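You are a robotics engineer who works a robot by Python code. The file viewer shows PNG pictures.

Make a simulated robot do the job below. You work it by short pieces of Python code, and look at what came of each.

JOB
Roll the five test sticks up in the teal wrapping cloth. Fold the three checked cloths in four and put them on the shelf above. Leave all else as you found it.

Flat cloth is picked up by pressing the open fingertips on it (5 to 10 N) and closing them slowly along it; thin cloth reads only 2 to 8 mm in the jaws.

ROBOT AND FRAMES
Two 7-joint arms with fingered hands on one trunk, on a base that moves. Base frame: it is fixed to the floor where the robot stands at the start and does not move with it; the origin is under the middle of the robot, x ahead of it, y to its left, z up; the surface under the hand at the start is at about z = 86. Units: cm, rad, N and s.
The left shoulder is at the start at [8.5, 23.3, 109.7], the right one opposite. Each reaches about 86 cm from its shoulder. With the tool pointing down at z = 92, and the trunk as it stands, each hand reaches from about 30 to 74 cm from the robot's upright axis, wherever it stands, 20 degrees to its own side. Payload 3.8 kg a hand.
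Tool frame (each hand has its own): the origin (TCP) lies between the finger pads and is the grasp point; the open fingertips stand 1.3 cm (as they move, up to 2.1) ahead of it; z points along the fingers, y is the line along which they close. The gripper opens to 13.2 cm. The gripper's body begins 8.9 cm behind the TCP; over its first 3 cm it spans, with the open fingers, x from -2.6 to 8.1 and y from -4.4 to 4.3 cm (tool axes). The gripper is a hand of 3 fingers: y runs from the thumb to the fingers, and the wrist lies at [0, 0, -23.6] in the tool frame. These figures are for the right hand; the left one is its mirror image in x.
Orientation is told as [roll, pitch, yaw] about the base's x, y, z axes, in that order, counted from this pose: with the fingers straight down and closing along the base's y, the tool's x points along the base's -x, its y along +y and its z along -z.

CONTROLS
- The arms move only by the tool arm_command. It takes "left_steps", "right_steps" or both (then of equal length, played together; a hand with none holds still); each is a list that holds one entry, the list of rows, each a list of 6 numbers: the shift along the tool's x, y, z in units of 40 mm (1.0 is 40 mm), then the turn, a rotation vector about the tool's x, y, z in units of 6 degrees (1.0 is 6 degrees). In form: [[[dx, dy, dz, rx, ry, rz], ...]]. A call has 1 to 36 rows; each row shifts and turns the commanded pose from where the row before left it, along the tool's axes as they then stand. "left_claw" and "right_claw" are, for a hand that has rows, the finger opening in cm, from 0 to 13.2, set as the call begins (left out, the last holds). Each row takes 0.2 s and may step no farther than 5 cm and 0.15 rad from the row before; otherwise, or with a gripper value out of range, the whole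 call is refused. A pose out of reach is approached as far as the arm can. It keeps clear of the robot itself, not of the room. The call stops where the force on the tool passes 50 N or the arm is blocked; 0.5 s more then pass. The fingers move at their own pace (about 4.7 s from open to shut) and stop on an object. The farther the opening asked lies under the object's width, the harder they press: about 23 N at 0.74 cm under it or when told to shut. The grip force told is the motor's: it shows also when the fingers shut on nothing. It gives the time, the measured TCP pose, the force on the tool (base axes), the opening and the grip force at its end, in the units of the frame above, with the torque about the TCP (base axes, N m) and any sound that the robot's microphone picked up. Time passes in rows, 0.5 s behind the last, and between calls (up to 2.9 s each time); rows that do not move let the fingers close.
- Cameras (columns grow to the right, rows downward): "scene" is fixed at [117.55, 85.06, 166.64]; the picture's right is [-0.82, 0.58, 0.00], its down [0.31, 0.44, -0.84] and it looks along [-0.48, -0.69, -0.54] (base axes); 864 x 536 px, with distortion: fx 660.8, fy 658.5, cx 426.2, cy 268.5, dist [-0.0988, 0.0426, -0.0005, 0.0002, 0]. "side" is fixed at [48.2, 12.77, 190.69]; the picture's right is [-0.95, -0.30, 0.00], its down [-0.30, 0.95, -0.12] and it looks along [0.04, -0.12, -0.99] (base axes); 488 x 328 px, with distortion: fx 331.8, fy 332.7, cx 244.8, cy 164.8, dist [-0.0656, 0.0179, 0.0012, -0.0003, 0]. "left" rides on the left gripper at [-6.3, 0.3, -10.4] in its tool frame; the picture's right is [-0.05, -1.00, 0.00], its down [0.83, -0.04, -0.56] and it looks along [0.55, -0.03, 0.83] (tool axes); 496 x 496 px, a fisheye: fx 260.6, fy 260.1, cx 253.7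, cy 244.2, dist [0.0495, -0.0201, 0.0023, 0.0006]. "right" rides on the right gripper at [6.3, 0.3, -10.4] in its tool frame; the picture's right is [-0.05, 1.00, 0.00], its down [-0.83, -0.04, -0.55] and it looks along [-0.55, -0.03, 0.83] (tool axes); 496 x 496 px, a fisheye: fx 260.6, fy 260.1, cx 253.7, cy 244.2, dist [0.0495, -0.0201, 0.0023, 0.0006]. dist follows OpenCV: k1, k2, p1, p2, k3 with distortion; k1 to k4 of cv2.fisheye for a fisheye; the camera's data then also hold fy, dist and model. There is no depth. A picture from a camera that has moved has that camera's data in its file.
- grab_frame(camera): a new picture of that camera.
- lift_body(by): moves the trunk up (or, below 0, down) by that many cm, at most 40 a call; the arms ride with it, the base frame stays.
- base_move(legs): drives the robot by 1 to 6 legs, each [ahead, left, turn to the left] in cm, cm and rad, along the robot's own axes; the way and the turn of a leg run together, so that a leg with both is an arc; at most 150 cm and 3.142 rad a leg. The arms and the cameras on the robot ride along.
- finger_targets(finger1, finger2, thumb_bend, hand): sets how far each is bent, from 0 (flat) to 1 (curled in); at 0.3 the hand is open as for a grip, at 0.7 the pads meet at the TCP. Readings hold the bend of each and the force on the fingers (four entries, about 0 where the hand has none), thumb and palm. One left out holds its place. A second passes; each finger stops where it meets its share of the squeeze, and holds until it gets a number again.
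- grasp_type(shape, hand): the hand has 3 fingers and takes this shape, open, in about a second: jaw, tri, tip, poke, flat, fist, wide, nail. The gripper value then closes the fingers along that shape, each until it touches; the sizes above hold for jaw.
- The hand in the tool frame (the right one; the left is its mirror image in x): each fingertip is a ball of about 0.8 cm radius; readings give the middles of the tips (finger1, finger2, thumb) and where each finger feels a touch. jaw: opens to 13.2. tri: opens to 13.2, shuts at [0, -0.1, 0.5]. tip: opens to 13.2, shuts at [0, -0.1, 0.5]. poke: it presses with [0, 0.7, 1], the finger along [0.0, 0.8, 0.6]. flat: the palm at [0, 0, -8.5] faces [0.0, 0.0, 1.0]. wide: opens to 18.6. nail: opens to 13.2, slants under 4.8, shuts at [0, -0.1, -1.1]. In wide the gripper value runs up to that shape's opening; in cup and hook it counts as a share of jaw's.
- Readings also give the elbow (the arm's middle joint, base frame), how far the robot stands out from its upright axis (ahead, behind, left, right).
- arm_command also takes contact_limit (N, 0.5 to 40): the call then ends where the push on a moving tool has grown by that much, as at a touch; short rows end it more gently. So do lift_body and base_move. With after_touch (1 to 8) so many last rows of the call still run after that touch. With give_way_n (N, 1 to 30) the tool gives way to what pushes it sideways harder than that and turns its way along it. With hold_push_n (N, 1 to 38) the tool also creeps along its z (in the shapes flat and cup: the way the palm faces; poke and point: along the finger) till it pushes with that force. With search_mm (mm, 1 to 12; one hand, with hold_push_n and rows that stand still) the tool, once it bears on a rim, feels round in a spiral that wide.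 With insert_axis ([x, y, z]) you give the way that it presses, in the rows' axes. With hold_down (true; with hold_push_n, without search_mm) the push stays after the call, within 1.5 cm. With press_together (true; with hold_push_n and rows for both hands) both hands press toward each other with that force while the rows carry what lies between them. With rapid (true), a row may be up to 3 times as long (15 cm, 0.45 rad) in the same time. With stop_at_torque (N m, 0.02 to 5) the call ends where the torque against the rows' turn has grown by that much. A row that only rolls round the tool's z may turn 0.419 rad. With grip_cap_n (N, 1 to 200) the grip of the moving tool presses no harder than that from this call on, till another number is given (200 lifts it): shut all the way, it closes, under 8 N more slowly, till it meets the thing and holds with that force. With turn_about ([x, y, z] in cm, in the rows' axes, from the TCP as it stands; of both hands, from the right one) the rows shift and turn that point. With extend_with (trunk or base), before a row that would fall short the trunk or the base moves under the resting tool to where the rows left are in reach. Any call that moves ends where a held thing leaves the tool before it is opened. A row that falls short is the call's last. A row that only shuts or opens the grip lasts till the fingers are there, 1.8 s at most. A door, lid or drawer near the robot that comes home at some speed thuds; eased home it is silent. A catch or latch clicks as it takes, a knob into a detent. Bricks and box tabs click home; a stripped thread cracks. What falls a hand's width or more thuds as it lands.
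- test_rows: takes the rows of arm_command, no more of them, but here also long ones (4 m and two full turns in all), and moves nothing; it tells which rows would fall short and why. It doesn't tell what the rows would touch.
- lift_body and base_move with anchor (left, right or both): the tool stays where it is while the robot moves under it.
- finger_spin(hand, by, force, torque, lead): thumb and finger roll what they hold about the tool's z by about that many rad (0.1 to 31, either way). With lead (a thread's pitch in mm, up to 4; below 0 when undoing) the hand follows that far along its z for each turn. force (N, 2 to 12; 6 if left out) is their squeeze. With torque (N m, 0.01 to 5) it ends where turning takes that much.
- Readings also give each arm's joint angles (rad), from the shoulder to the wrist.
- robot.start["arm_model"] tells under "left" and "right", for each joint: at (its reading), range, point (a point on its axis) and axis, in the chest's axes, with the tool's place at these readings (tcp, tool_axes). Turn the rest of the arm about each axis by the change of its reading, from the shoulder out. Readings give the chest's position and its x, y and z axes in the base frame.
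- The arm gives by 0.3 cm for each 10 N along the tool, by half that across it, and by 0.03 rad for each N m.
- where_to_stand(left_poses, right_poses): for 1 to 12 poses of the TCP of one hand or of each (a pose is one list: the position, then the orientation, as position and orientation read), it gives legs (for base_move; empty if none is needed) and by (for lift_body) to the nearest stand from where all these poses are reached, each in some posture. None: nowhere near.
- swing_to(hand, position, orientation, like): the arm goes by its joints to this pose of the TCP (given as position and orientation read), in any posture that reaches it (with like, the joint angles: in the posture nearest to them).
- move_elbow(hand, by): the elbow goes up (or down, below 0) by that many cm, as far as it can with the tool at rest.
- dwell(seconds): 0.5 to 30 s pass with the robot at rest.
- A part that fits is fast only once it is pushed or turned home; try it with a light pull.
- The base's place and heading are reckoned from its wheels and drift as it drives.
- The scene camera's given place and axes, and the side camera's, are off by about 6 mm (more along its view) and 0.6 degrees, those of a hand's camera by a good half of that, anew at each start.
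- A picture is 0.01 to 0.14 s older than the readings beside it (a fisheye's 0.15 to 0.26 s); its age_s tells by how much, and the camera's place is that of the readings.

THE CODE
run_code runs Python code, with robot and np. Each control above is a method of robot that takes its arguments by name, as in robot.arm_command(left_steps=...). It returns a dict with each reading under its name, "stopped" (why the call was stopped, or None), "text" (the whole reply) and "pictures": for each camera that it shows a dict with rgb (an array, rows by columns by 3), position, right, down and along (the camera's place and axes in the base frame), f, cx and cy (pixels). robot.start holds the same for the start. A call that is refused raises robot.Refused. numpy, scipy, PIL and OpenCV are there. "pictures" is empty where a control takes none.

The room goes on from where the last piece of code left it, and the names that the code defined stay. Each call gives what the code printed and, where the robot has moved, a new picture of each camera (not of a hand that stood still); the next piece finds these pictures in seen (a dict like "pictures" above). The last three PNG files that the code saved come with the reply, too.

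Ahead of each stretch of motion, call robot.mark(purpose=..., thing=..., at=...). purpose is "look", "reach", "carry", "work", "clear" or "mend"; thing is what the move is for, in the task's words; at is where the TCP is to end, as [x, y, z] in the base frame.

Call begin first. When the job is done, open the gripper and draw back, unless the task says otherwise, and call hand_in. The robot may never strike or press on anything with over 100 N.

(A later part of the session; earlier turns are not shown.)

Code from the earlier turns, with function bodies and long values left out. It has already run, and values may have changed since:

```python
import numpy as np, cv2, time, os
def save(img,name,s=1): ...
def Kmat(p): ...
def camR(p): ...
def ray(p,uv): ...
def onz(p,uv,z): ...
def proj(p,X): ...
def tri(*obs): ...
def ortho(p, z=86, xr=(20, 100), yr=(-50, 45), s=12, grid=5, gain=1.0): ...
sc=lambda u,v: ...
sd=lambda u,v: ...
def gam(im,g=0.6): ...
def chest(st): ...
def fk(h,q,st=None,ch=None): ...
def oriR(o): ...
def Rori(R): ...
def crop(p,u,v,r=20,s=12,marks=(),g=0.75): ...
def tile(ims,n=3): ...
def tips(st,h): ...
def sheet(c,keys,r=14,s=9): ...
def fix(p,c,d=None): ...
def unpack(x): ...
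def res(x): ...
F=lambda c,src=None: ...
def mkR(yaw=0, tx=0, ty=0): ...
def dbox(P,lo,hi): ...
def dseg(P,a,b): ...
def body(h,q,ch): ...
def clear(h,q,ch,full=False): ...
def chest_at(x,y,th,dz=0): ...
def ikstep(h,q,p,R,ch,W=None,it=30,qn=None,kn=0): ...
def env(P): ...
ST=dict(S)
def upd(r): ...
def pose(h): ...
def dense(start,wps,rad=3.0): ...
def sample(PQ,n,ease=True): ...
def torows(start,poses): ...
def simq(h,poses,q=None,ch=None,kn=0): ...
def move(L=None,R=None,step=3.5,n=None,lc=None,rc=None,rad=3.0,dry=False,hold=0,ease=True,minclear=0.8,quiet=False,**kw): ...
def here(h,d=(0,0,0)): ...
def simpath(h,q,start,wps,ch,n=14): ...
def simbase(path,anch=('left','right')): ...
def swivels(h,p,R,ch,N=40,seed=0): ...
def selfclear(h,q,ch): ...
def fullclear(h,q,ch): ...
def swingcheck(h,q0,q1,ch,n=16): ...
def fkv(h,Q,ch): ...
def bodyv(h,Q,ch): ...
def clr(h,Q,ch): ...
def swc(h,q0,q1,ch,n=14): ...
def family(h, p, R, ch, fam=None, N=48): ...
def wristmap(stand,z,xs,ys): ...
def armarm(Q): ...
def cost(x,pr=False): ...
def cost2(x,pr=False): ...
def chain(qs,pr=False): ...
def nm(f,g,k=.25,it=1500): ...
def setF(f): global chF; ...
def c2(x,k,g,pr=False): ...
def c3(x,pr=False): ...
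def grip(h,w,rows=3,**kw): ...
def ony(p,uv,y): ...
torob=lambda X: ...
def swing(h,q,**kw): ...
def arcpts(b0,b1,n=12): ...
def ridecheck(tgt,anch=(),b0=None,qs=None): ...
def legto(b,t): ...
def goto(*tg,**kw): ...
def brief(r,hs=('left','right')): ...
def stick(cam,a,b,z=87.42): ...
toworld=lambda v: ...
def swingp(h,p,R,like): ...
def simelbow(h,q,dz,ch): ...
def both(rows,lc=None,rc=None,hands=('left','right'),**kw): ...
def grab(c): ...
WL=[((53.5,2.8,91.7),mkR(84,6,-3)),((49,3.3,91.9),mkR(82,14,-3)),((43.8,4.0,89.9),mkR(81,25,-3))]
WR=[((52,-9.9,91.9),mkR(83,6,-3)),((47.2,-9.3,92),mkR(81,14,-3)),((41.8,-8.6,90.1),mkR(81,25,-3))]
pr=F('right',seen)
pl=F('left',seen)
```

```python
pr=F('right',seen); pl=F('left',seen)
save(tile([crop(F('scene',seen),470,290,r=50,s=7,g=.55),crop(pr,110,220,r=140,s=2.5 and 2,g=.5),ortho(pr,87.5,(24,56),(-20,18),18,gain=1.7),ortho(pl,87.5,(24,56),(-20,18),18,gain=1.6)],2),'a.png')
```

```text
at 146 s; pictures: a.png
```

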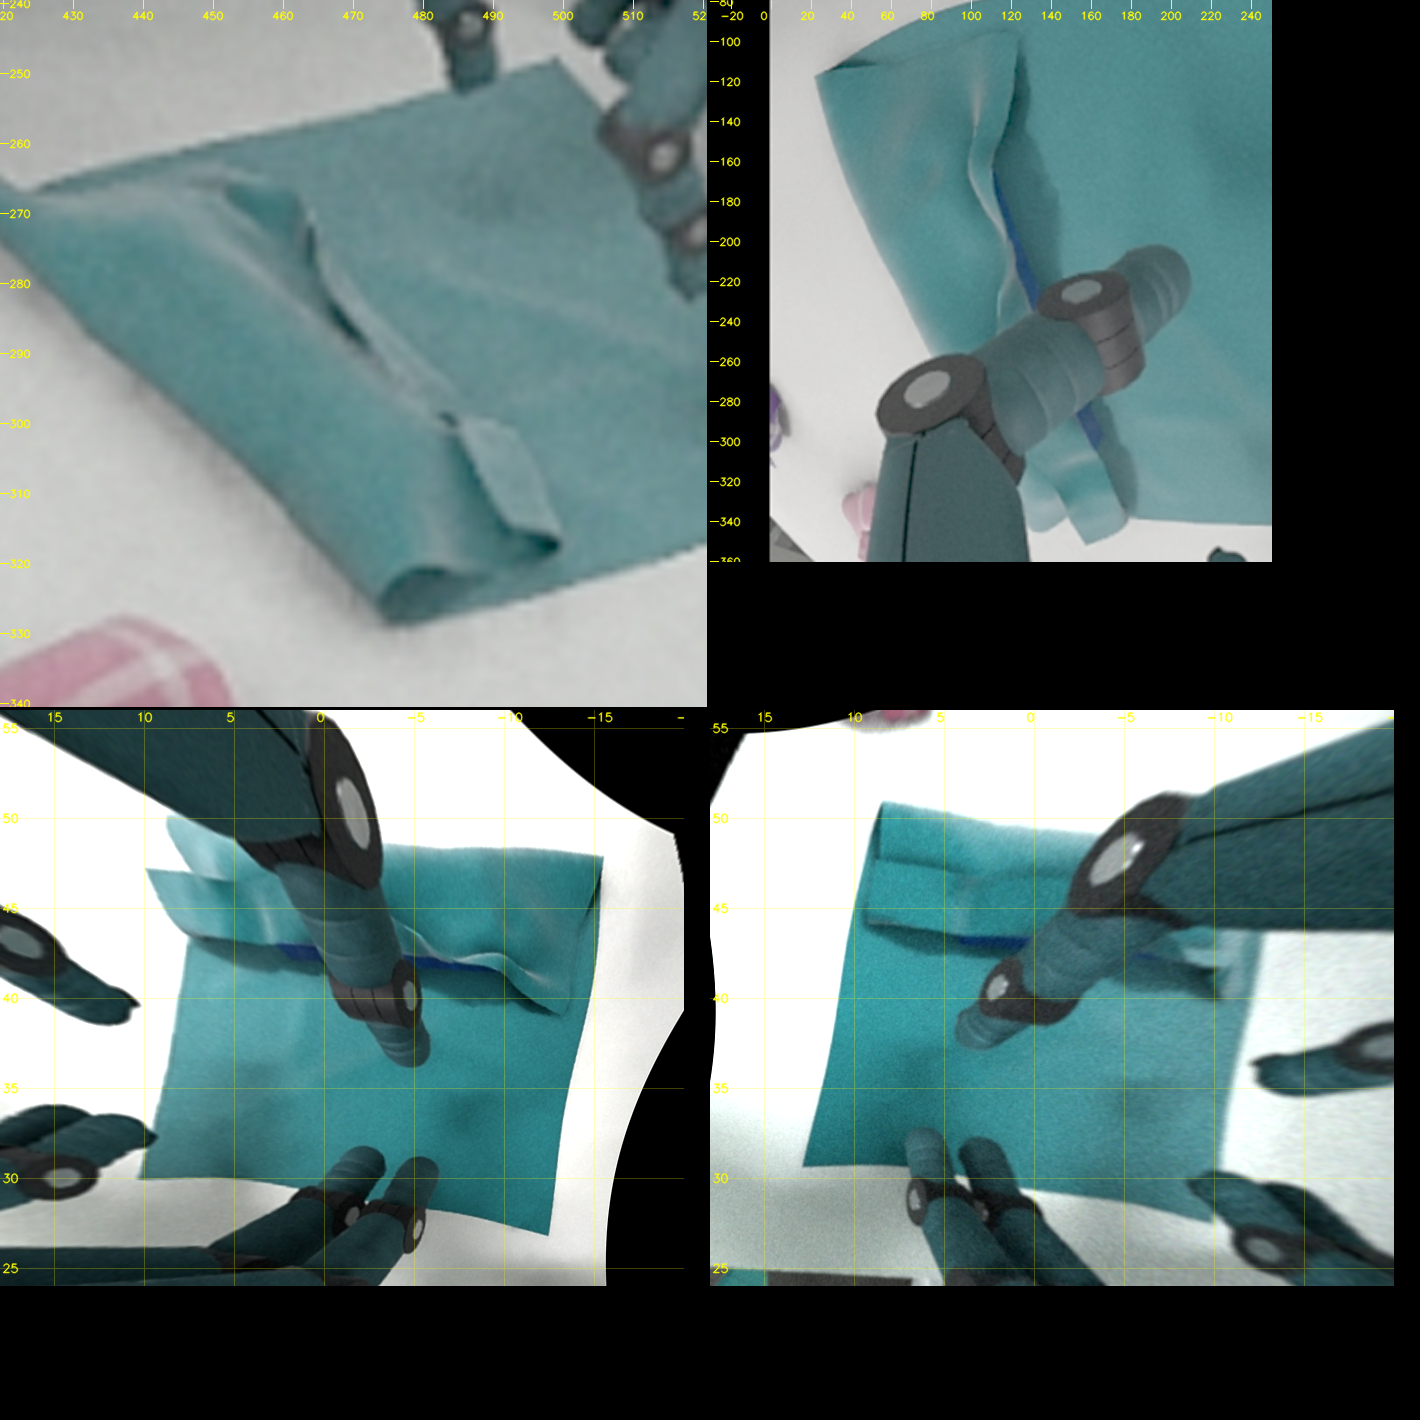

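```python
EL=onz(pl,[(147,106),(164,170),(180,250),(188,310)],86.1); ER=onz(pr,[(346,58),(338,140),(333,190),(322,280),(320,344)],86.1); print(EL,ER)
yl,yr=6.6,-5.6
xl=np.interp(yl,EL[::-1,1],EL[::-1,0]); xr=np.interp(yr,ER[:,1],ER[:,0]); print(xl,xr)
u=np.array([np.cos(np.radians(-8)),np.sin(np.radians(-8)),0])
gl=np.array([xl,yl,87.75])+u*2.75; gr=np.array([xr,yr,88.0])+u*2.7
robot.mark(purpose='reach',thing='teal wrapping cloth, near edge',at=[float(v) for v in gl])
move(L=[(gl+[0,0,2],mkR(82,-2,0)),(gl,mkR(82,-2,0))],R=[(gr+[0,0,2],mkR(82,-2,0)),(gr,mkR(82,-2,0))],n=5,rad=1)
robot.mark(purpose='work',thing='teal wrapping cloth: pinch the near edge',at=[float(v) for v in gl])
r=both(5,hold_push_n=8); print(r.get('left_touch'),r.get('right_touch'))
r=both(9,lc=0,rc=0,hold_push_n=8); print(r.get('left_touch'),r.get('right_touch'),ST['left_fingertips'],ST['right_fingertips'])
robot.mark(purpose='work',thing='teal wrapping cloth: wind the long end round the bundle',at=[51,3.5,89])
r=move(L=[(gl+u*1.5+[0,0,4],mkR(82,0,0))],R=[(gr+u*1.5+[0,0,3.9],mkR(82,0,0))],n=4)
```

```text
[[30.23  12.829 86.1  ]
 [30.346  8.552 86.1  ]
 [29.827  2.192 86.1  ]
 [28.635 -4.538 86.1  ]] [[ 26.404 -12.555  86.1  ]
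 [ 27.519  -7.737  86.1  ]
 [ 28.128  -4.501  86.1  ]
 [ 29.395   3.101  86.1  ]
 [ 29.938  12.118  86.1  ]]
30.18701890076793 27.921173651210832
t 147.4 stopped: None
  left [33.    6.23 87.7 ] [ 2.2  0.1 82.1] F [-0.1, -0.4, 0.4] w 3.43 gf 0.0 elb [ 46.  34. 112.] q [ 2.1   0.48 -1.35  1.66 -1.44  1.52  1.95] (9.2, 'table', 'hand')
  right [30.57 -6.01 87.98] [ 1.9  0.3 82.2] F [0.0, -0.1, 0.0] w 3.28 gf 0.0 elb [  7. -23. 108.] q [ 1.58  1.26 -0.91  2.08 -1.51  1.73  0.87] (5.0, 'shelf', 'fore')
t 148.9 stopped: None
  left [32.94  6.2  87.38] [ 1.7  0.3 82.2] F [0.6, 0.8, 8.9] w 3.43 gf 0.0 elb [ 46.  33. 112.] q [ 2.1   0.48 -1.35  1.67 -1.45  1.51  1.96] (9.0, 'table', 'hand')
  right [30.62 -5.96 87.5 ] [ 1.4  0.2 82.1] F [0.3, -1.5, 8.8] w 3.35 gf 0.0 elb [  7. -24. 107.] q [ 1.57  1.26 -0.91  2.08 -1.52  1.72  0.87] (5.4, 'shelf', 'fore')
[None, None, [-0.41, -2.84, 1.38]] [None, None, [0.16, -2.81, 1.43]]
t 152.9 stopped: None
  left [32.83  6.2  87.34] [ 2.1  0.6 82.1] F [-0.2, -1.7, 7.6] w 0.0 gf 22.3 elb [ 46.  34. 112.] q [ 2.09  0.48 -1.35  1.67 -1.45  1.5   1.96] (8.8, 'table', 'hand')
  right [30.56 -5.91 87.51] [ 1.6  0.  82.2] F [1.0, 1.0, 8.3] w 0.0 gf 22.3 elb [  7. -24. 107.] q [ 1.57  1.26 -0.91  2.08 -1.52  1.72  0.87] (5.4, 'shelf', 'fore')
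None None [[-1.16, 0.29, 0.46], [1.21, -0.13, 0.28], [-0.05, 0.11, 0.19]] [[1.26, 0.45, 0.46], [-1.25, 0.17, 0.51], [0.07, -0.83, 0.44]]
t 154.2 stopped: None
  left [34.43  6.06 91.27] [ 0.4  0.  82.1] F [-0.4, -0.2, 0.0] w 0.0 gf 14.6 elb [ 46.  34. 114.] q [ 2.16  0.5  -1.31  1.63 -1.4   1.57  1.92] (10.9, 'beak', 'upper')
  right [32.03 -6.16 91.55] [ 0.6  0.1 81.7] F [0.1, -0.1, -0.4] w 0.0 gf 23.3 elb [  9. -23. 109.] q [ 1.66  1.24 -0.87  2.02 -1.46  1.78  0.87] (2.5, 'shelf', 'fore')
at 154 s; pictures: scene, right, left, side
```

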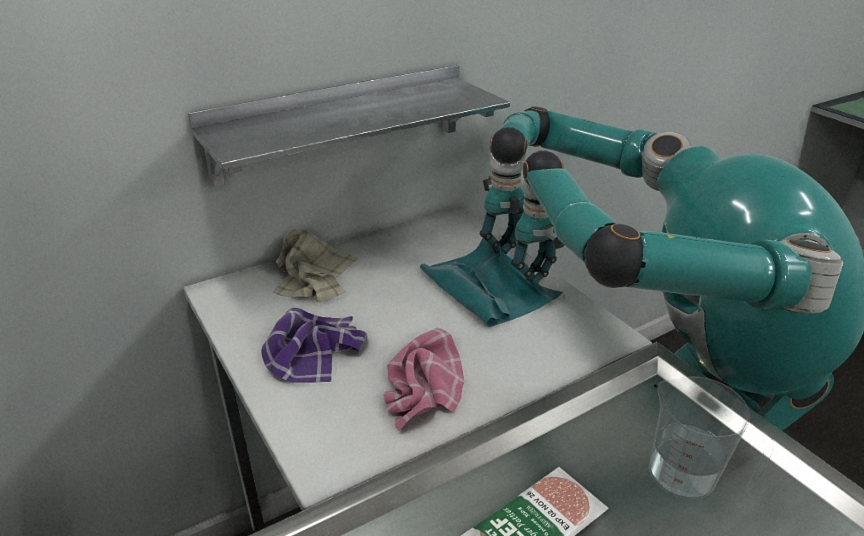

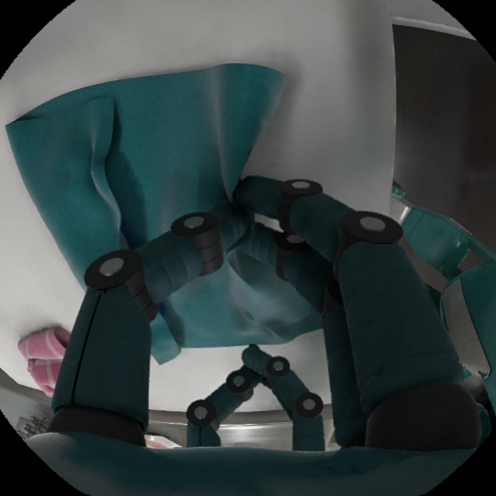

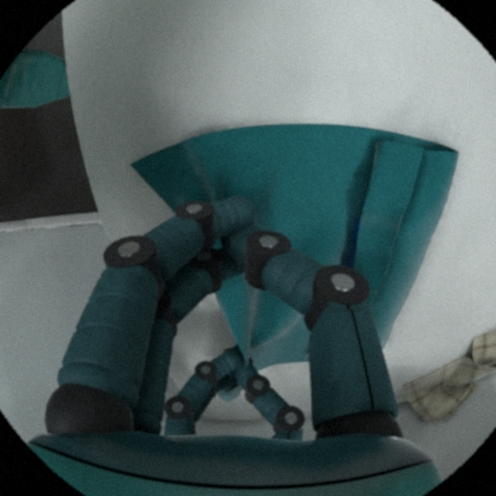

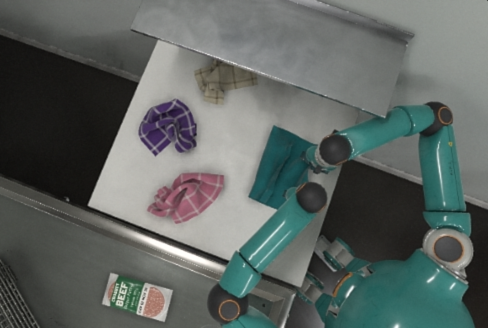

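```python
pr=F('right',seen); pl=F('left',seen)
save(tile([crop(F('scene',seen),495,285,r=70,s=5,g=.55),crop(pl,220,260,r=115,s=3,g=.5),crop(pr,255,270,r=115,s=3,g=.5),ortho(pl,86.2,(22,56),(-18,18),19,gain=1.6)],2),'a.png')
print(ST['left_fingertips'],ST['right_fingertips'])
```

```text
[[-1.19, 0.43, 0.53], [1.18, 0.04, 0.27], [0.02, -0.21, 0.2]] [[1.26, 0.45, 0.46], [-1.25, 0.17, 0.51], [0.07, -0.83, 0.44]]
at 154 s; pictures: a.png
```

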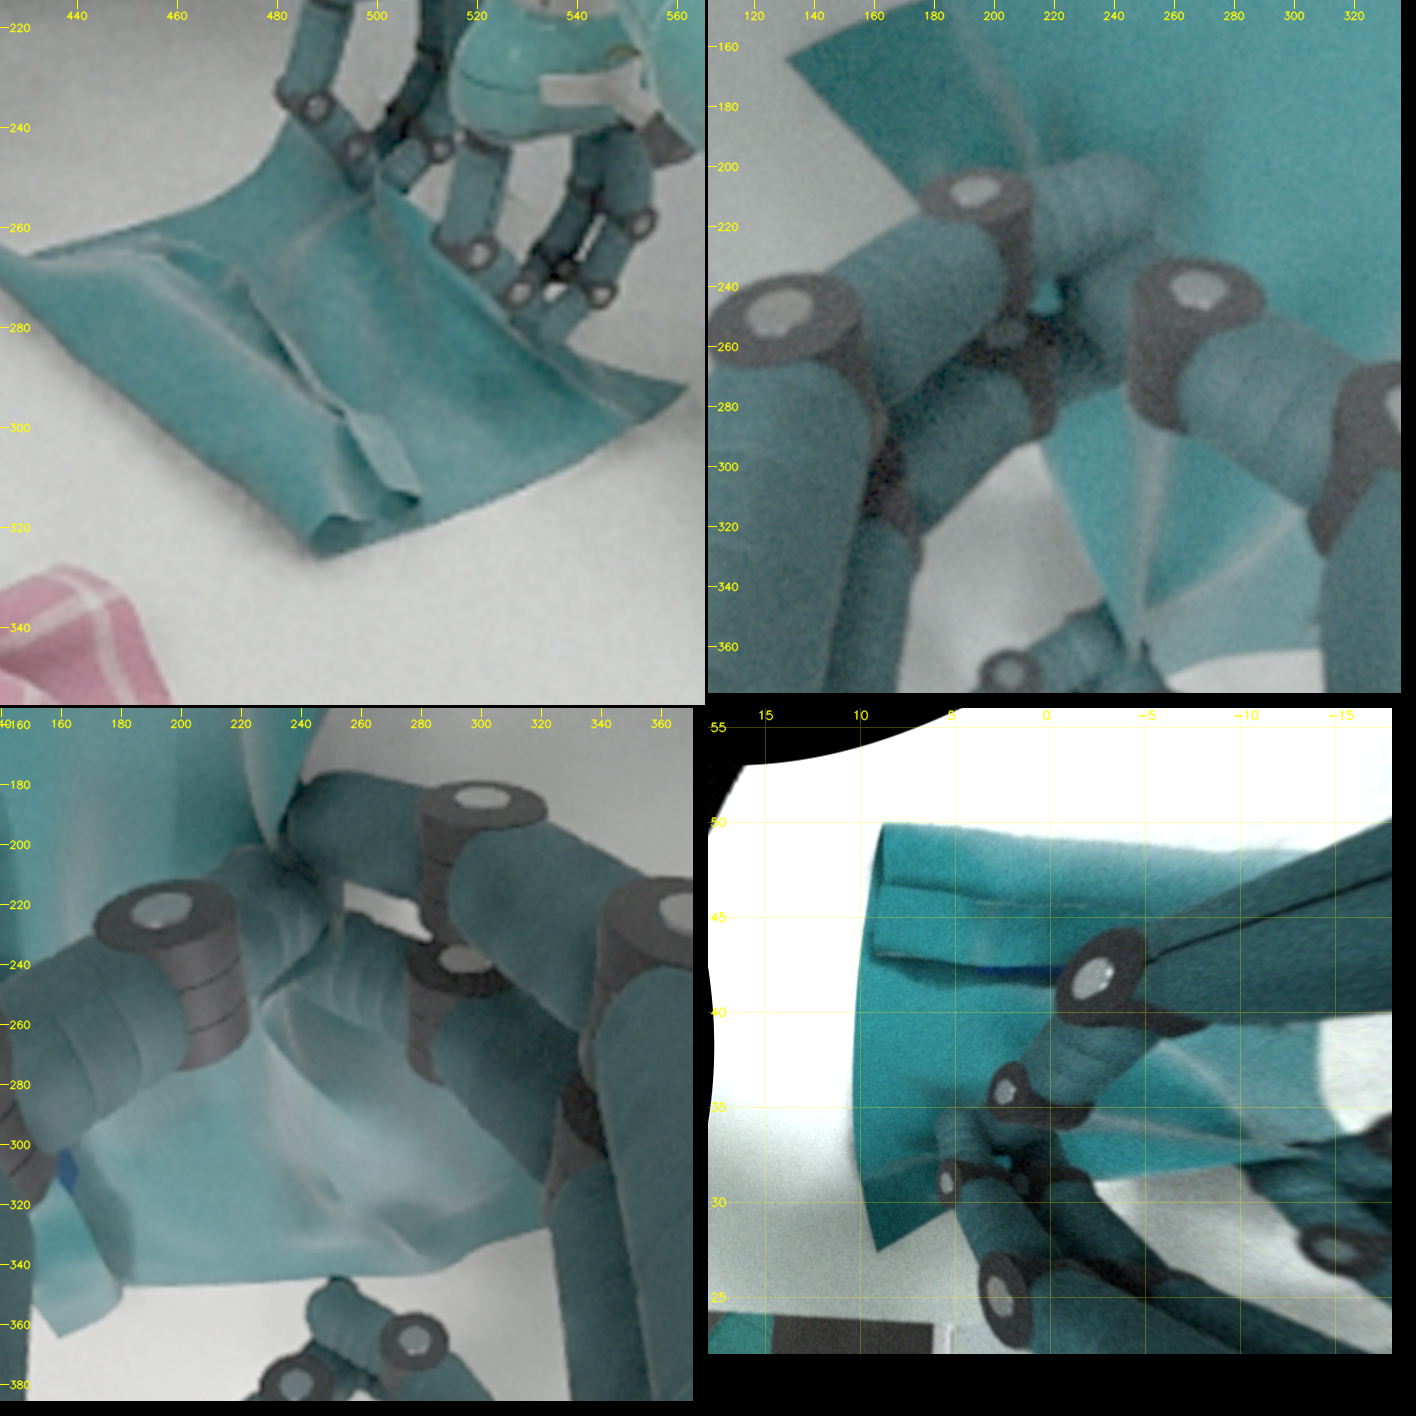

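```python
ps=F('scene',seen)
print('corner',tri((ps,(562.5,291.7)),(pl,(130.5,164.5))))
def curve_tri(p1,pts1,p2,poly2,zs=np.arange(86,100,.05)):
    poly2=np.array(poly2,float); out=[]
    for uv in pts1:
        P=np.array([onz(p1,uv,z) for z in zs]); U=proj(p2,P); U3=np.c_[U,np.zeros(len(U))]
        d=np.min([dseg(U3,np.r_[a,0],np.r_[b,0]) for a,b in zip(poly2[:-1],poly2[1:])],axis=0); i=d.argmin(); out.append(np.r_[P[i],d[i]])
    return np.array(out).round(2)
print(curve_tri(pl,[(150,186),(172,210),(216,294),(230,322)],ps,[(562.5,291.7),(548,287.5),(538,284),(530,277),(515,263),(502,253)]))
r=move(L=[((33.5,6.6,91.3),mkR(82,-1.3,0))],n=6,lc=4.6)
```

```text
corner (array([27.45,  9.04, 86.24]), [0.05, 0.05])
[[28.4   7.42 86.3   0.03]
 [29.6   5.63 86.55  0.01]
 [32.03  0.44 89.25  0.02]
 [32.81 -1.22 90.35  0.  ]]
t 156.7 stopped: None
  left [33.52  6.6  91.28] [ 0.8 -0.2 82.1] F [-0.1, 0.1, 0.0] w 4.59 gf 0.0 elb [ 46.  34. 114.] q [ 2.16  0.5  -1.31  1.66 -1.4   1.57  1.95] (10.9, 'beak', 'upper')
at 157 s; pictures: scene, left, side
```

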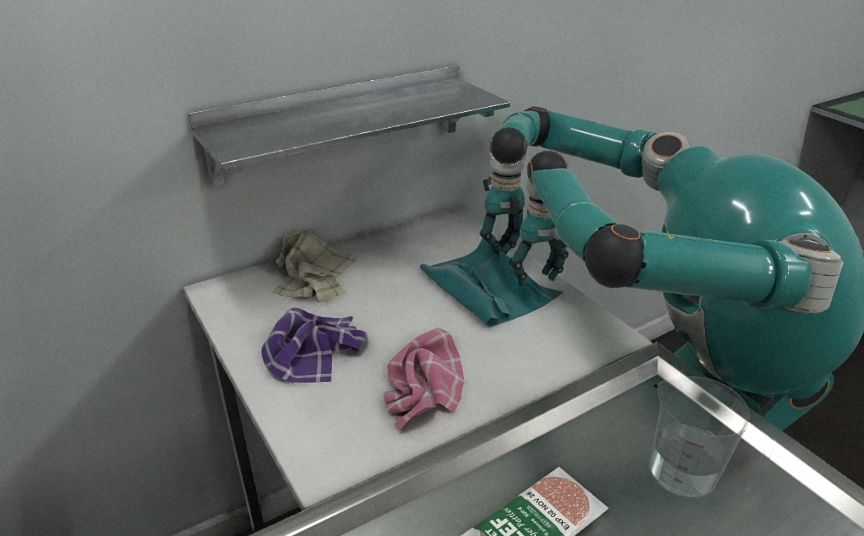

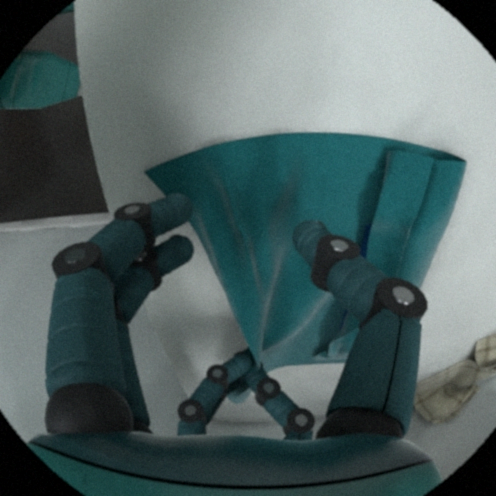

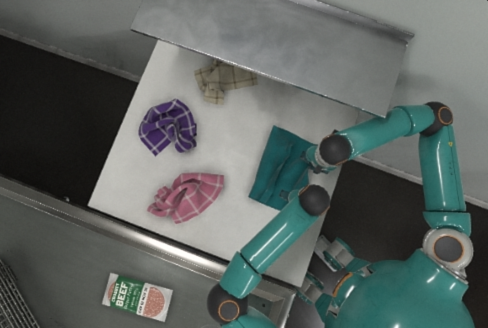

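```python
def cop(h):
    Fv=np.array(ST[h+'_force']); T=np.array(ST[h+'_ft_torque'])*100; R=pose(h)[1]
    c=np.array([-T[1]-1.4*Fv[0],T[0]-1.4*Fv[1],0])/max(Fv[2],.5); return (R.T@c)[:2].round(2)
print(ST['left_ft_torque'],ST['left_force'])
robot.mark(purpose='mend',thing='teal wrapping cloth: pinch the near edge again',at=[33.5,6.2,87.4])
move(L=[((33.5,6.2,87.7),mkR(92,-1.0,0))],n=3)
r=both(5,hands=('left',),hold_push_n=9); print(r.get('left_touch'),ST['left_finger forces'],ST['left_ft_torque'],'cop',cop('left'),ST['left_fingertips'])
```

```text
[-0.03, -0.04, 0.0] [-0.1, 0.1, 0.0]
t 157.8 stopped: None
  left [33.53  6.2  87.74] [ 1.   0.1 91.7] F [-0.2, 0.0, 0.2] w 4.62 gf 0.0 elb [ 46.  34. 113.] q [ 2.11  0.48 -1.36  1.66 -1.45  1.51  2.12] (9.2, 'table', 'hand')
t 159.0 stopped: None
  left [33.52  6.14 87.43] [ 0.8  0.2 91.7] F [0.3, 1.1, 9.5] w 4.56 gf 0.0 elb [ 46.  34. 112.] q [ 2.1   0.48 -1.36  1.67 -1.46  1.51  2.12] (8.9, 'table', 'hand')
None [0.0, 0.0, 0.0, 0.0, 0.1, 0.1] [0.07, -0.23, 0.03] cop [-0.5  -2.39] [[-1.16, 3.1, 0.49], [1.17, 3.11, 0.46], [-0.01, -3.15, 0.46]]
at 159 s; pictures: scene, left, side
```

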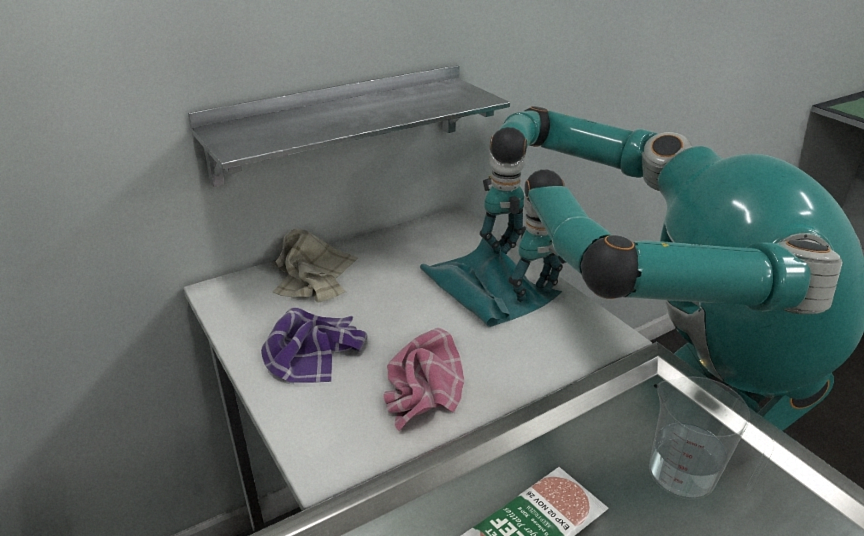

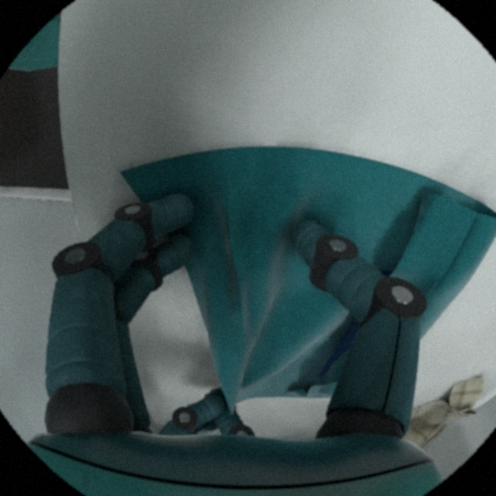

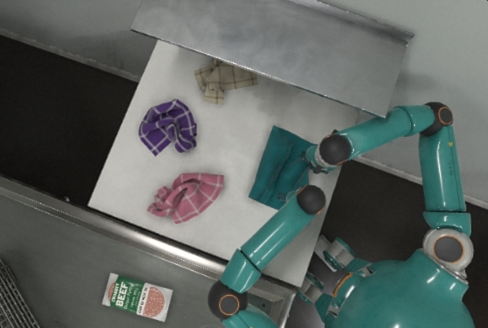

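```python
r=move(L=[(pose('left')[0],mkR(92,-0.3,0))],n=2,ease=False,hold=10,hold_push_n=9,lc=0)
print(r.get('left_touch'),ST['left_fingertips'],ST['left_ft_torque'],cop('left'))
pa=grab('left')
r=move(L=[((34.8,5.2,91.5),mkR(88,0,0))],n=4); print(ST['left_fingertips'])
save(tile([crop(pa,240,240,r=115,s=3,g=.5),crop(grab('left'),240,240,r=115,s=3,g=.5),crop(grab('scene'),495,285,r=70,s=5,g=.55),crop(grab('right'),255,290,r=115,s=3,g=.5)],2),'a.png')
```

```text
t 161.6 stopped: None
  left [33.54  6.1  87.42] [ 0.4 -0.1 92.1] F [0.3, -1.1, 7.4] w 0.0 gf 23.2 elb [ 46.  33. 112.] q [ 2.11  0.48 -1.36  1.66 -1.46  1.51  2.13] (8.9, 'table', 'hand')
None [[-1.19, 0.15, 0.43], [1.1, 0.22, 0.53], [0.03, -1.0, 0.49]] [0.09, -0.09, -0.02] [-1.38 -1.21]
t 162.8 stopped: None
  left [34.84  5.25 91.17] [ 0.4 -0.1 88. ] F [0.0, -0.3, -0.5] w 0.0 gf 22.8 elb [ 46.  33. 114.] q [ 2.16  0.48 -1.32  1.59 -1.4   1.57  2.  ] (11.2, 'beak', 'upper')
[[-1.19, 0.08, 0.45], [1.1, 0.22, 0.53], [0.0, -0.8, 0.45]]
at 163 s; pictures: scene, left, side, a.png
```

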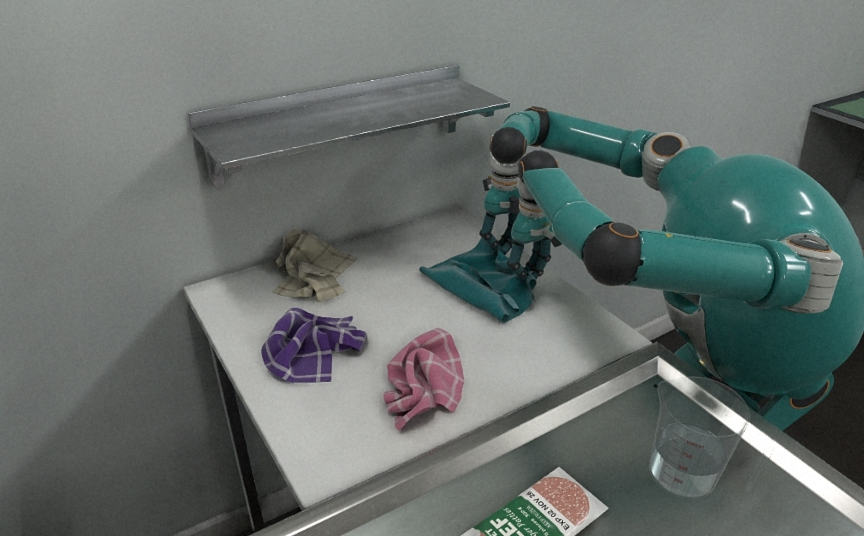

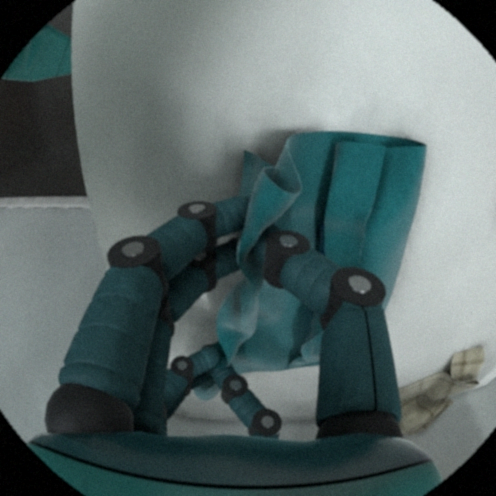

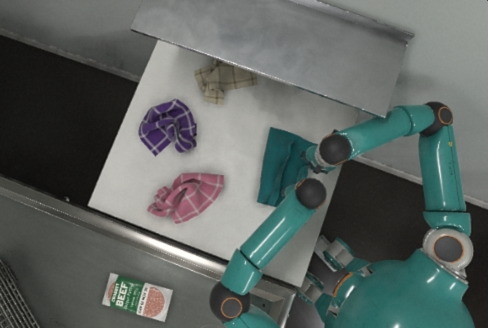

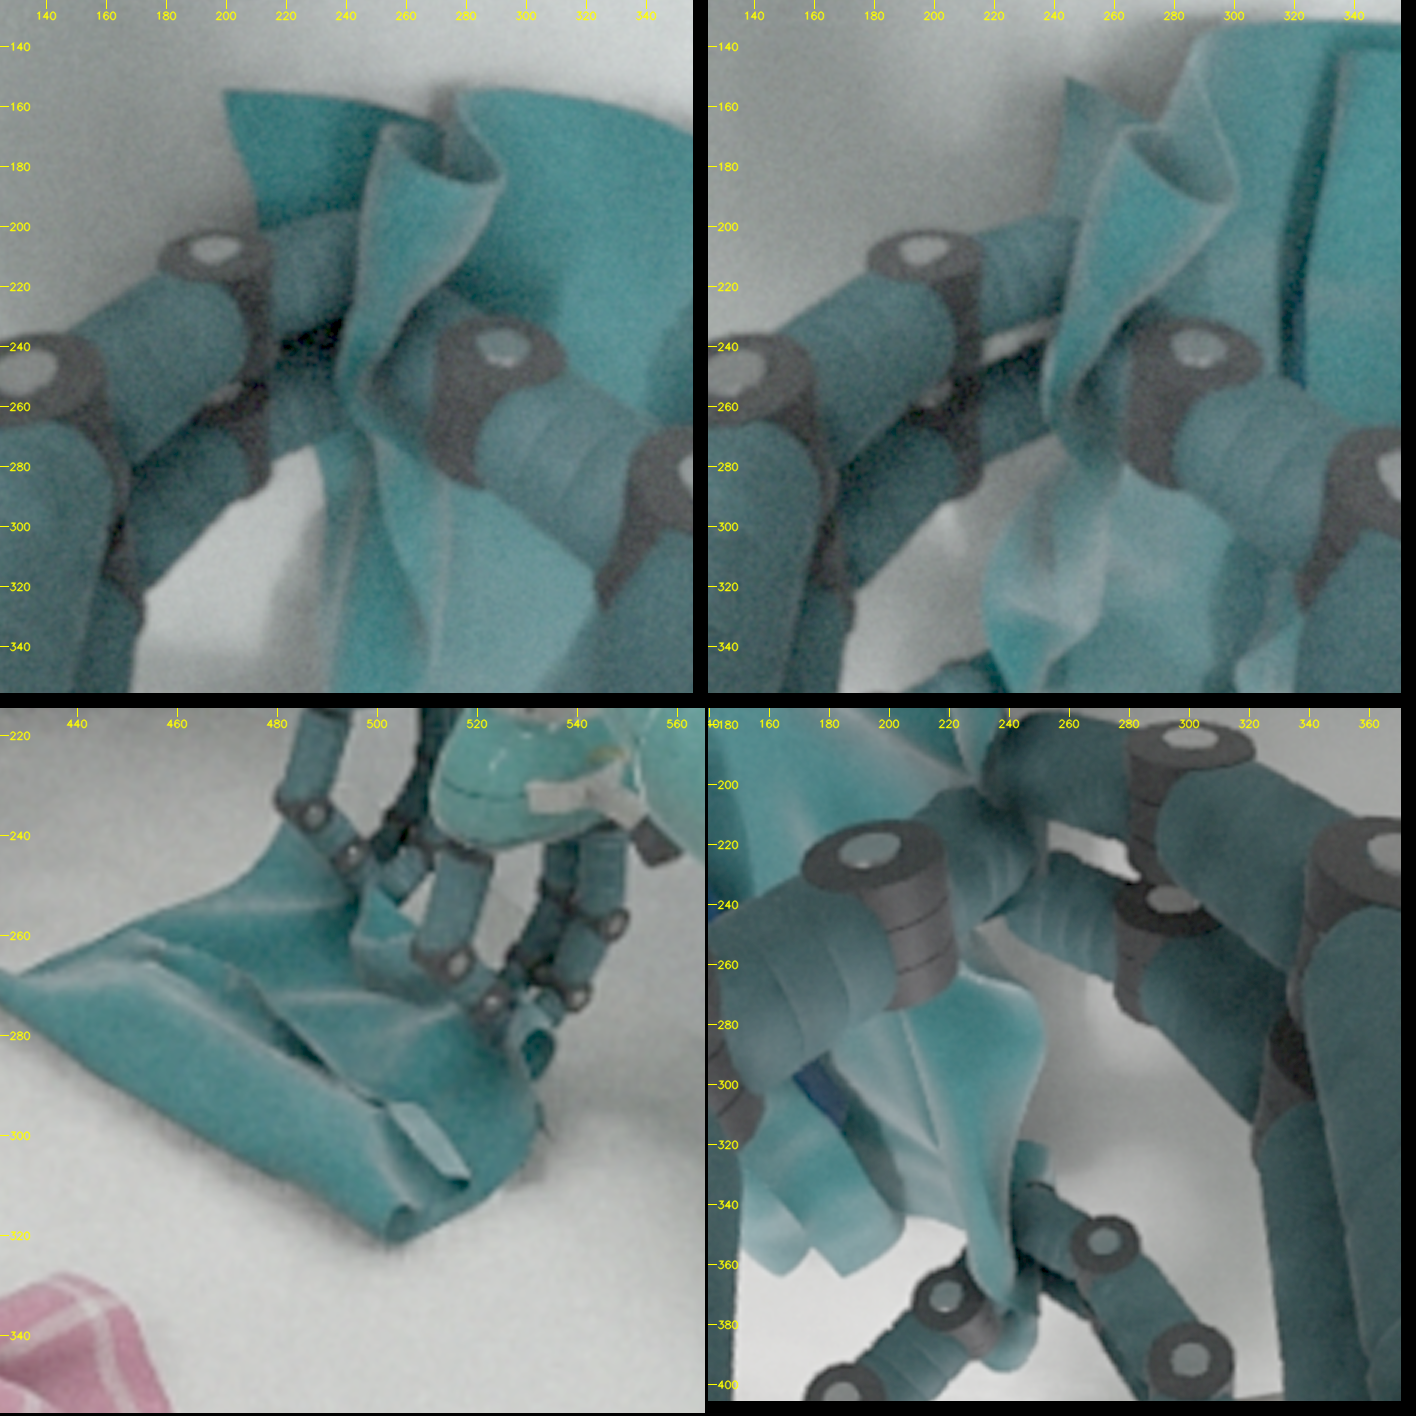

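```python
pr=grab('right'); pl=F('left',seen)
save(tile([ortho(F('side',seen),87,(26,54),(-20,16),19,gain=1.3),ortho(F('scene',seen),87,(26,54),(-20,16),19,gain=1.3),ortho(pl,87.3,(26,54),(-20,16),19,gain=1.3),ortho(pr,87.3,(26,54),(-20,16),19,gain=1.6)],2),'a.png')
```

```text
at 163 s; pictures: a.png
```

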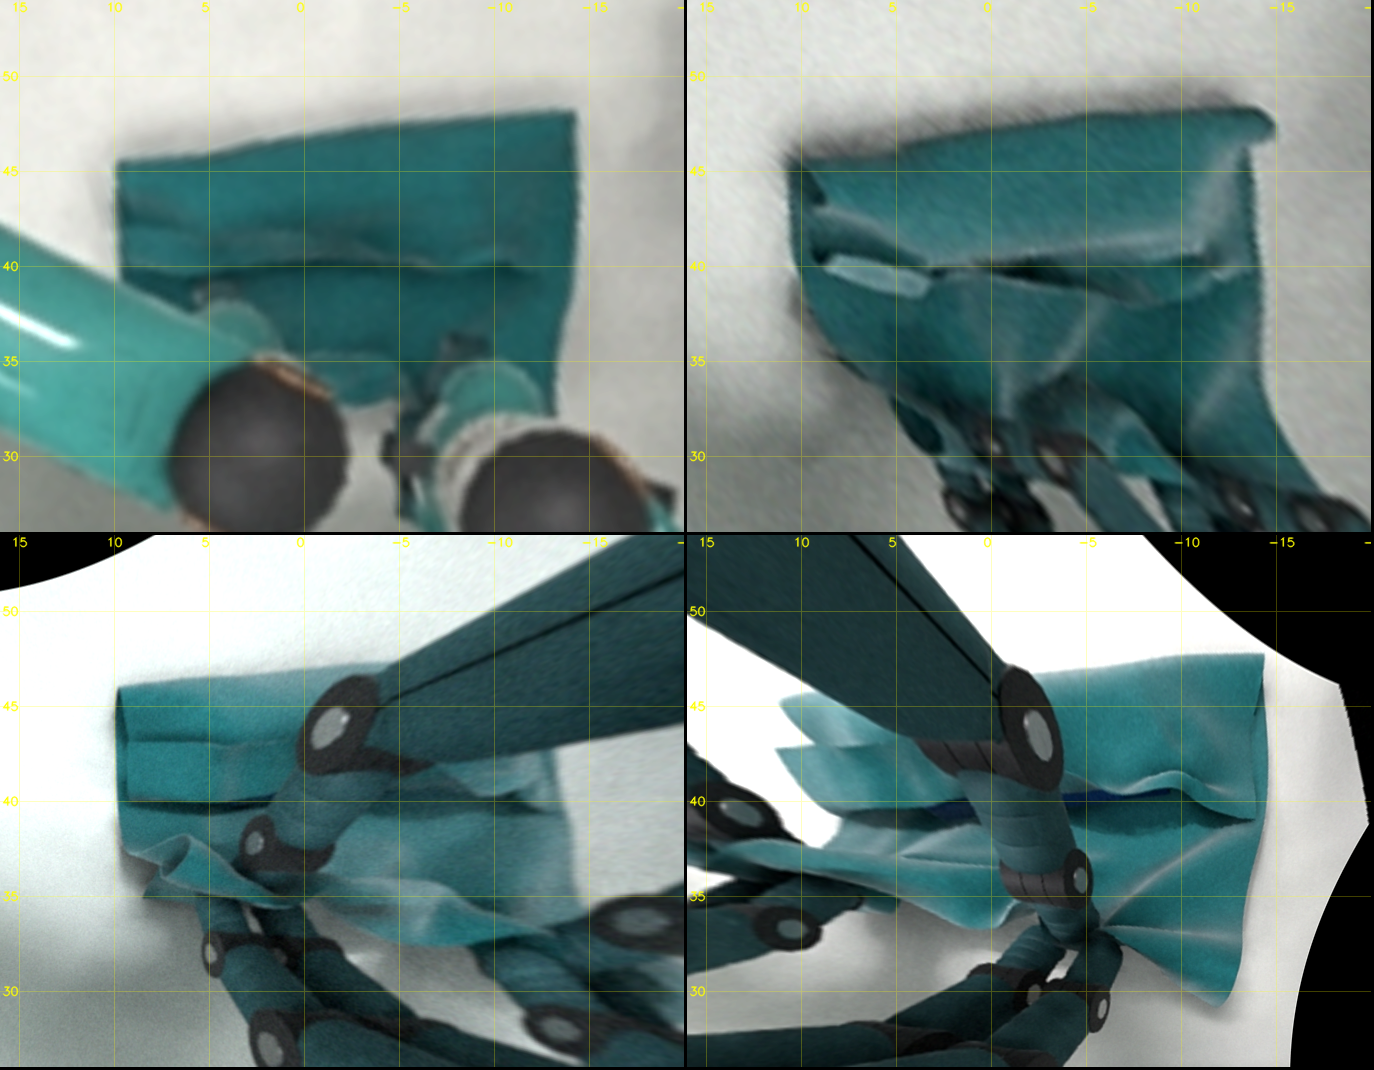

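```python
robot.mark(purpose='work',thing='teal wrapping cloth: wind the long end round the bundle',at=[45,5.6,89.5])
WL=[((37.5,5.4,92.9),mkR(90,12,-6)),((41,5.6,94.6),mkR(92,20,-10))]
WR=[((35.5,-6,94.8),mkR(86,18,-6)),((41.6,-5.8,97.6),mkR(92,28,-12))]
move(L=WL,R=WR,n=9,rad=2,dry=True)
r=move(L=WL,R=WR,n=9,rad=2,minclear=1.5)
save(tile([crop(grab('left'),300,240,r=170,s=2,g=.5),crop(grab('right'),200,240,r=170,s=2,g=.5),crop(grab('scene'),480,275,r=68,s=5,g=.55),ortho(grab('side'),87,(26,54),(-20,16),19,gain=1.3)],2),'a.png')
```

```text
sim left rows 9 clear (11.2, 'beak', 'upper') err 0.0 q [ 2.26  0.6  -1.39  1.8  -1.69  1.53  2.19] elb [ 46.3  36.3 118.1]
sim right rows 9 clear (2.3, 'shelf', 'fore') err 0.0 q [ 1.75  1.18 -0.87  2.13 -1.9   1.66  0.8 ] elb [ 10.8 -22.2 110.3]
{'stopped': None, 'every row is in reach': ''}
t 164.9 stopped: None
  left [40.98  5.65 94.6 ] [-19.9  10.8  90.1] F [-0.3, -0.4, -0.1] w 0.0 gf 23.3 elb [ 46.  36. 118.] q [ 2.25  0.61 -1.38  1.81 -1.7   1.53  2.19] (11.6, 'beak', 'upper')
  right [41.55 -5.8  97.66] [-28.4  12.4  88.8] F [-0.2, 0.3, 0.2] w 0.0 gf 22.9 elb [ 11. -22. 110.] q [ 1.74  1.18 -0.86  2.13 -1.9   1.66  0.8 ] (2.7, 'shelf', 'fore')
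at 165 s; pictures: scene, right, left, side, a.png
```

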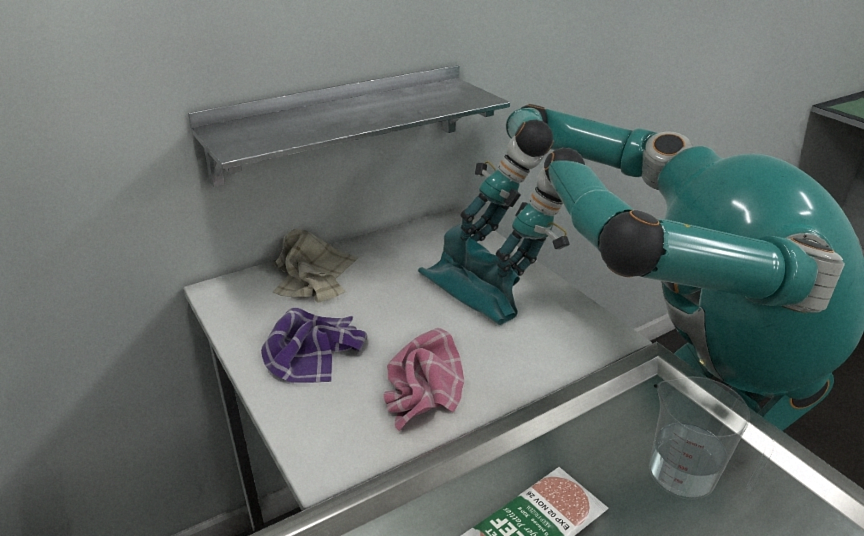

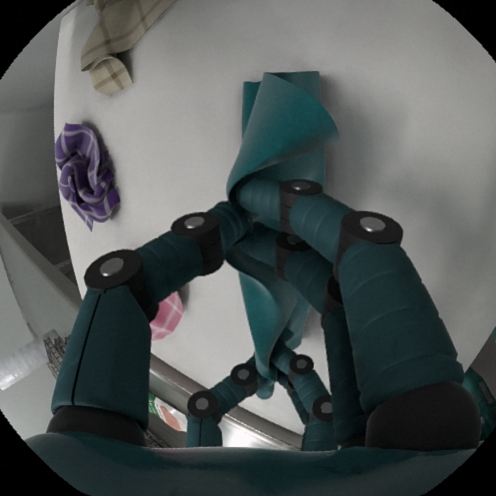

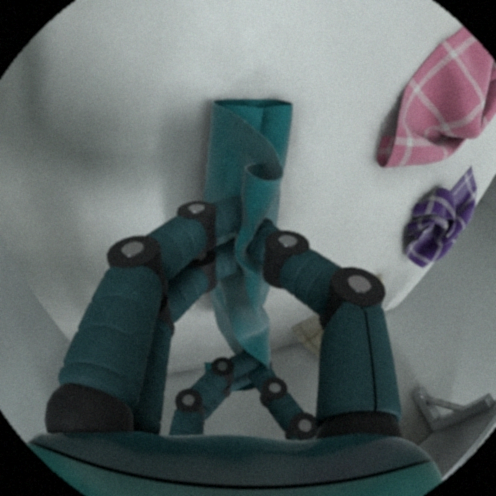

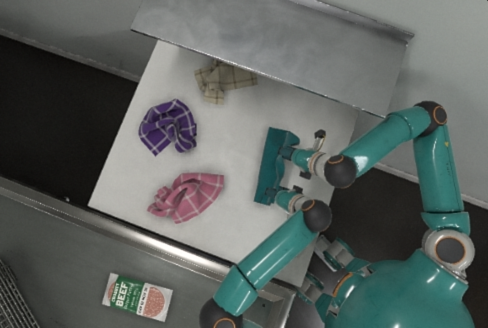

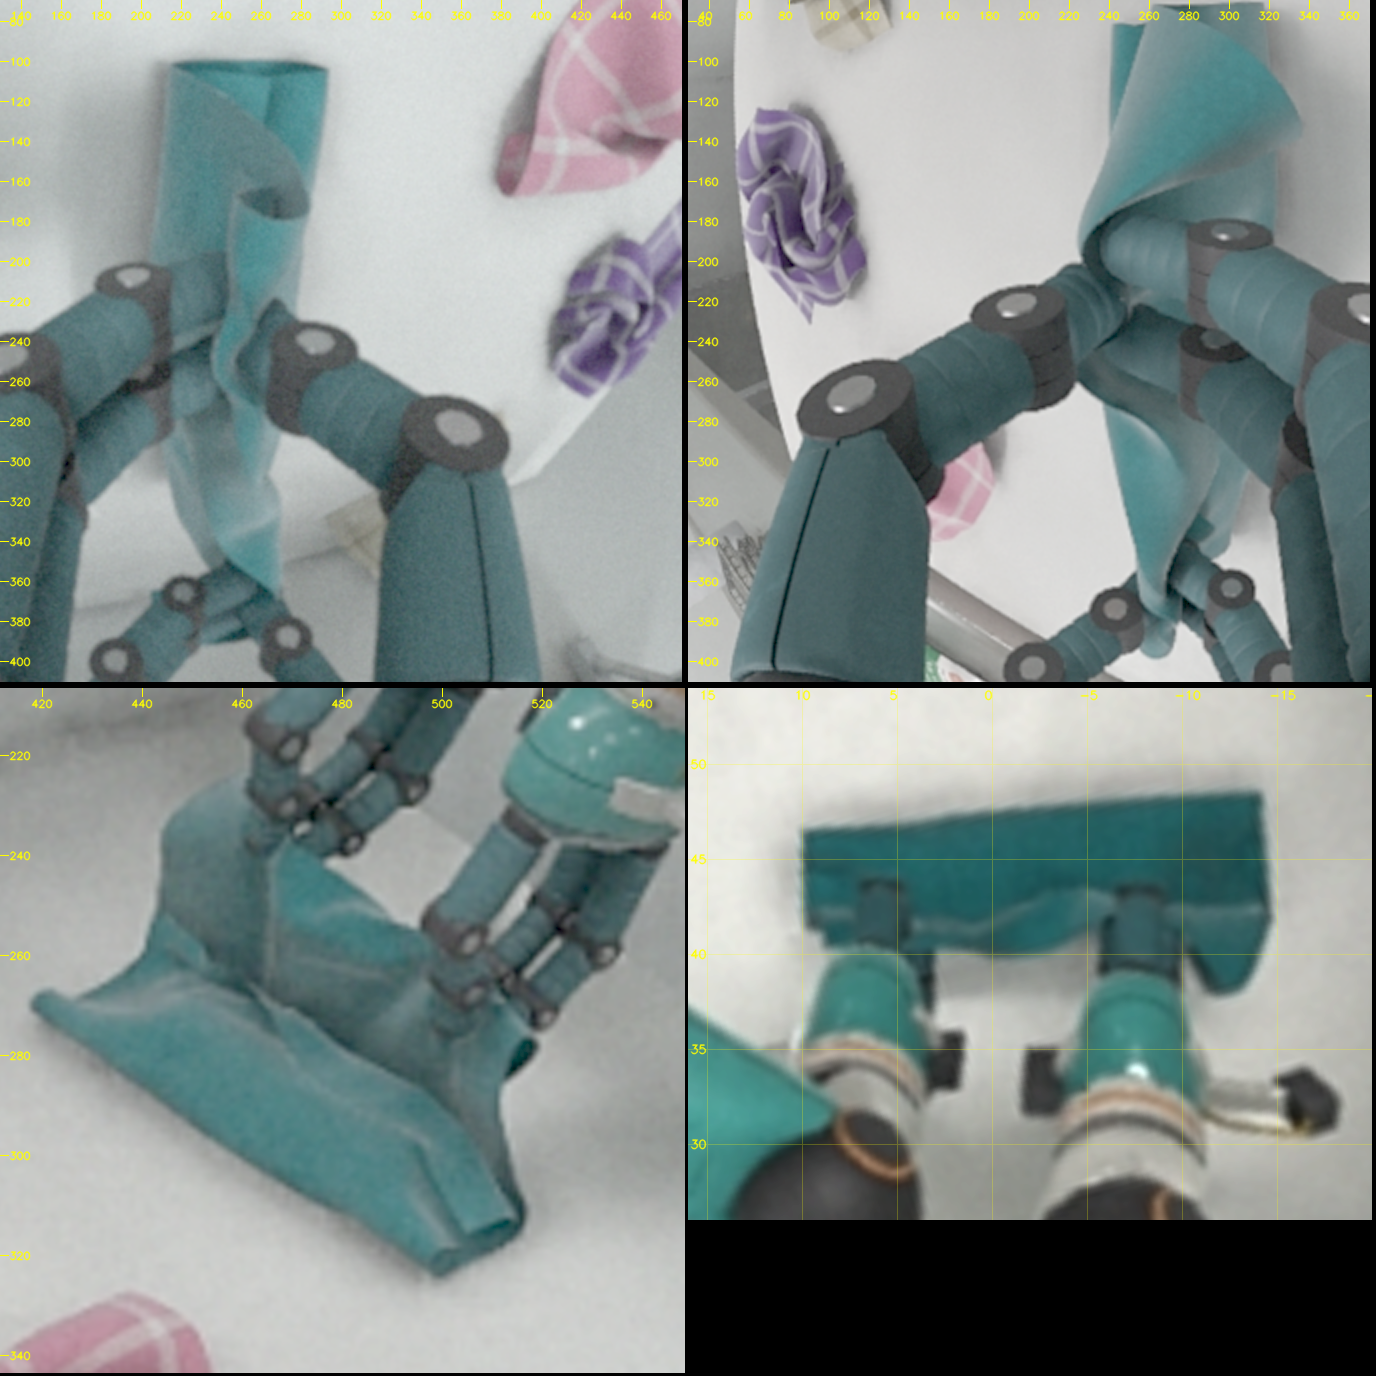

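```python
WL=[((44.5,5.7,93.9),mkR(93,10,-10)),((48,5.8,91.0),mkR(94,-8,-6))]
WR=[((46.5,-5.7,96),mkR(93,18,-12)),((50.5,-5.5,92.5),mkR(94,4,-8)),((52.3,-5.4,89.2),mkR(94,-5,-4))]
move(L=WL,R=WR,n=11,rad=2,dry=True)
r=move(L=WL,R=WR,n=11,rad=2,minclear=1.2)
def look4(cs=(480,275),xr=(30,58),yr=(-20,16),z=87):
    save(tile([crop(grab('left'),248,240,r=170,s=2,g=.5),crop(grab('right'),248,240,r=170,s=2,g=.5),crop(grab('scene'),*cs,r=68,s=5,g=.55),ortho(grab('side'),z,xr,yr,19,gain=1.3)],2),'a.png')
look4((465,280))
```

```text
sim left rows 11 clear (7.6, 'beak', 'upper') err 0.0 q [ 2.06  0.62 -1.28  1.28 -1.35  1.53  1.64] elb [ 48.2  37.9 112.1]
sim right rows 11 clear (1.9, 'shelf', 'fore') err 0.0 q [ 1.94  0.6  -1.08  0.94 -1.75  1.82  0.22] elb [ 25.3  -9.5 108.7]
{'stopped': None, 'every row is in reach': ''}
t 168.1 stopped: None
  left [47.92  5.79 90.94] [ 8.4  5.2 94.5] F [0.0, -0.1, 0.0] w 0.0 gf 23.0 elb [ 48.  38. 112.] q [ 2.05  0.62 -1.27  1.29 -1.36  1.54  1.64] (7.5, 'beak', 'upper')
  right [52.21 -5.46 89.12] [ 5.2  3.8 94.1] F [-0.5, 0.3, 0.1] w 0.0 gf 23.4 elb [ 25. -10. 109.] q [ 1.93  0.61 -1.08  0.95 -1.75  1.82  0.22] (6.5, 'shelf', 'upper')
at 168 s; pictures: scene, right, left, side, a.png
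```

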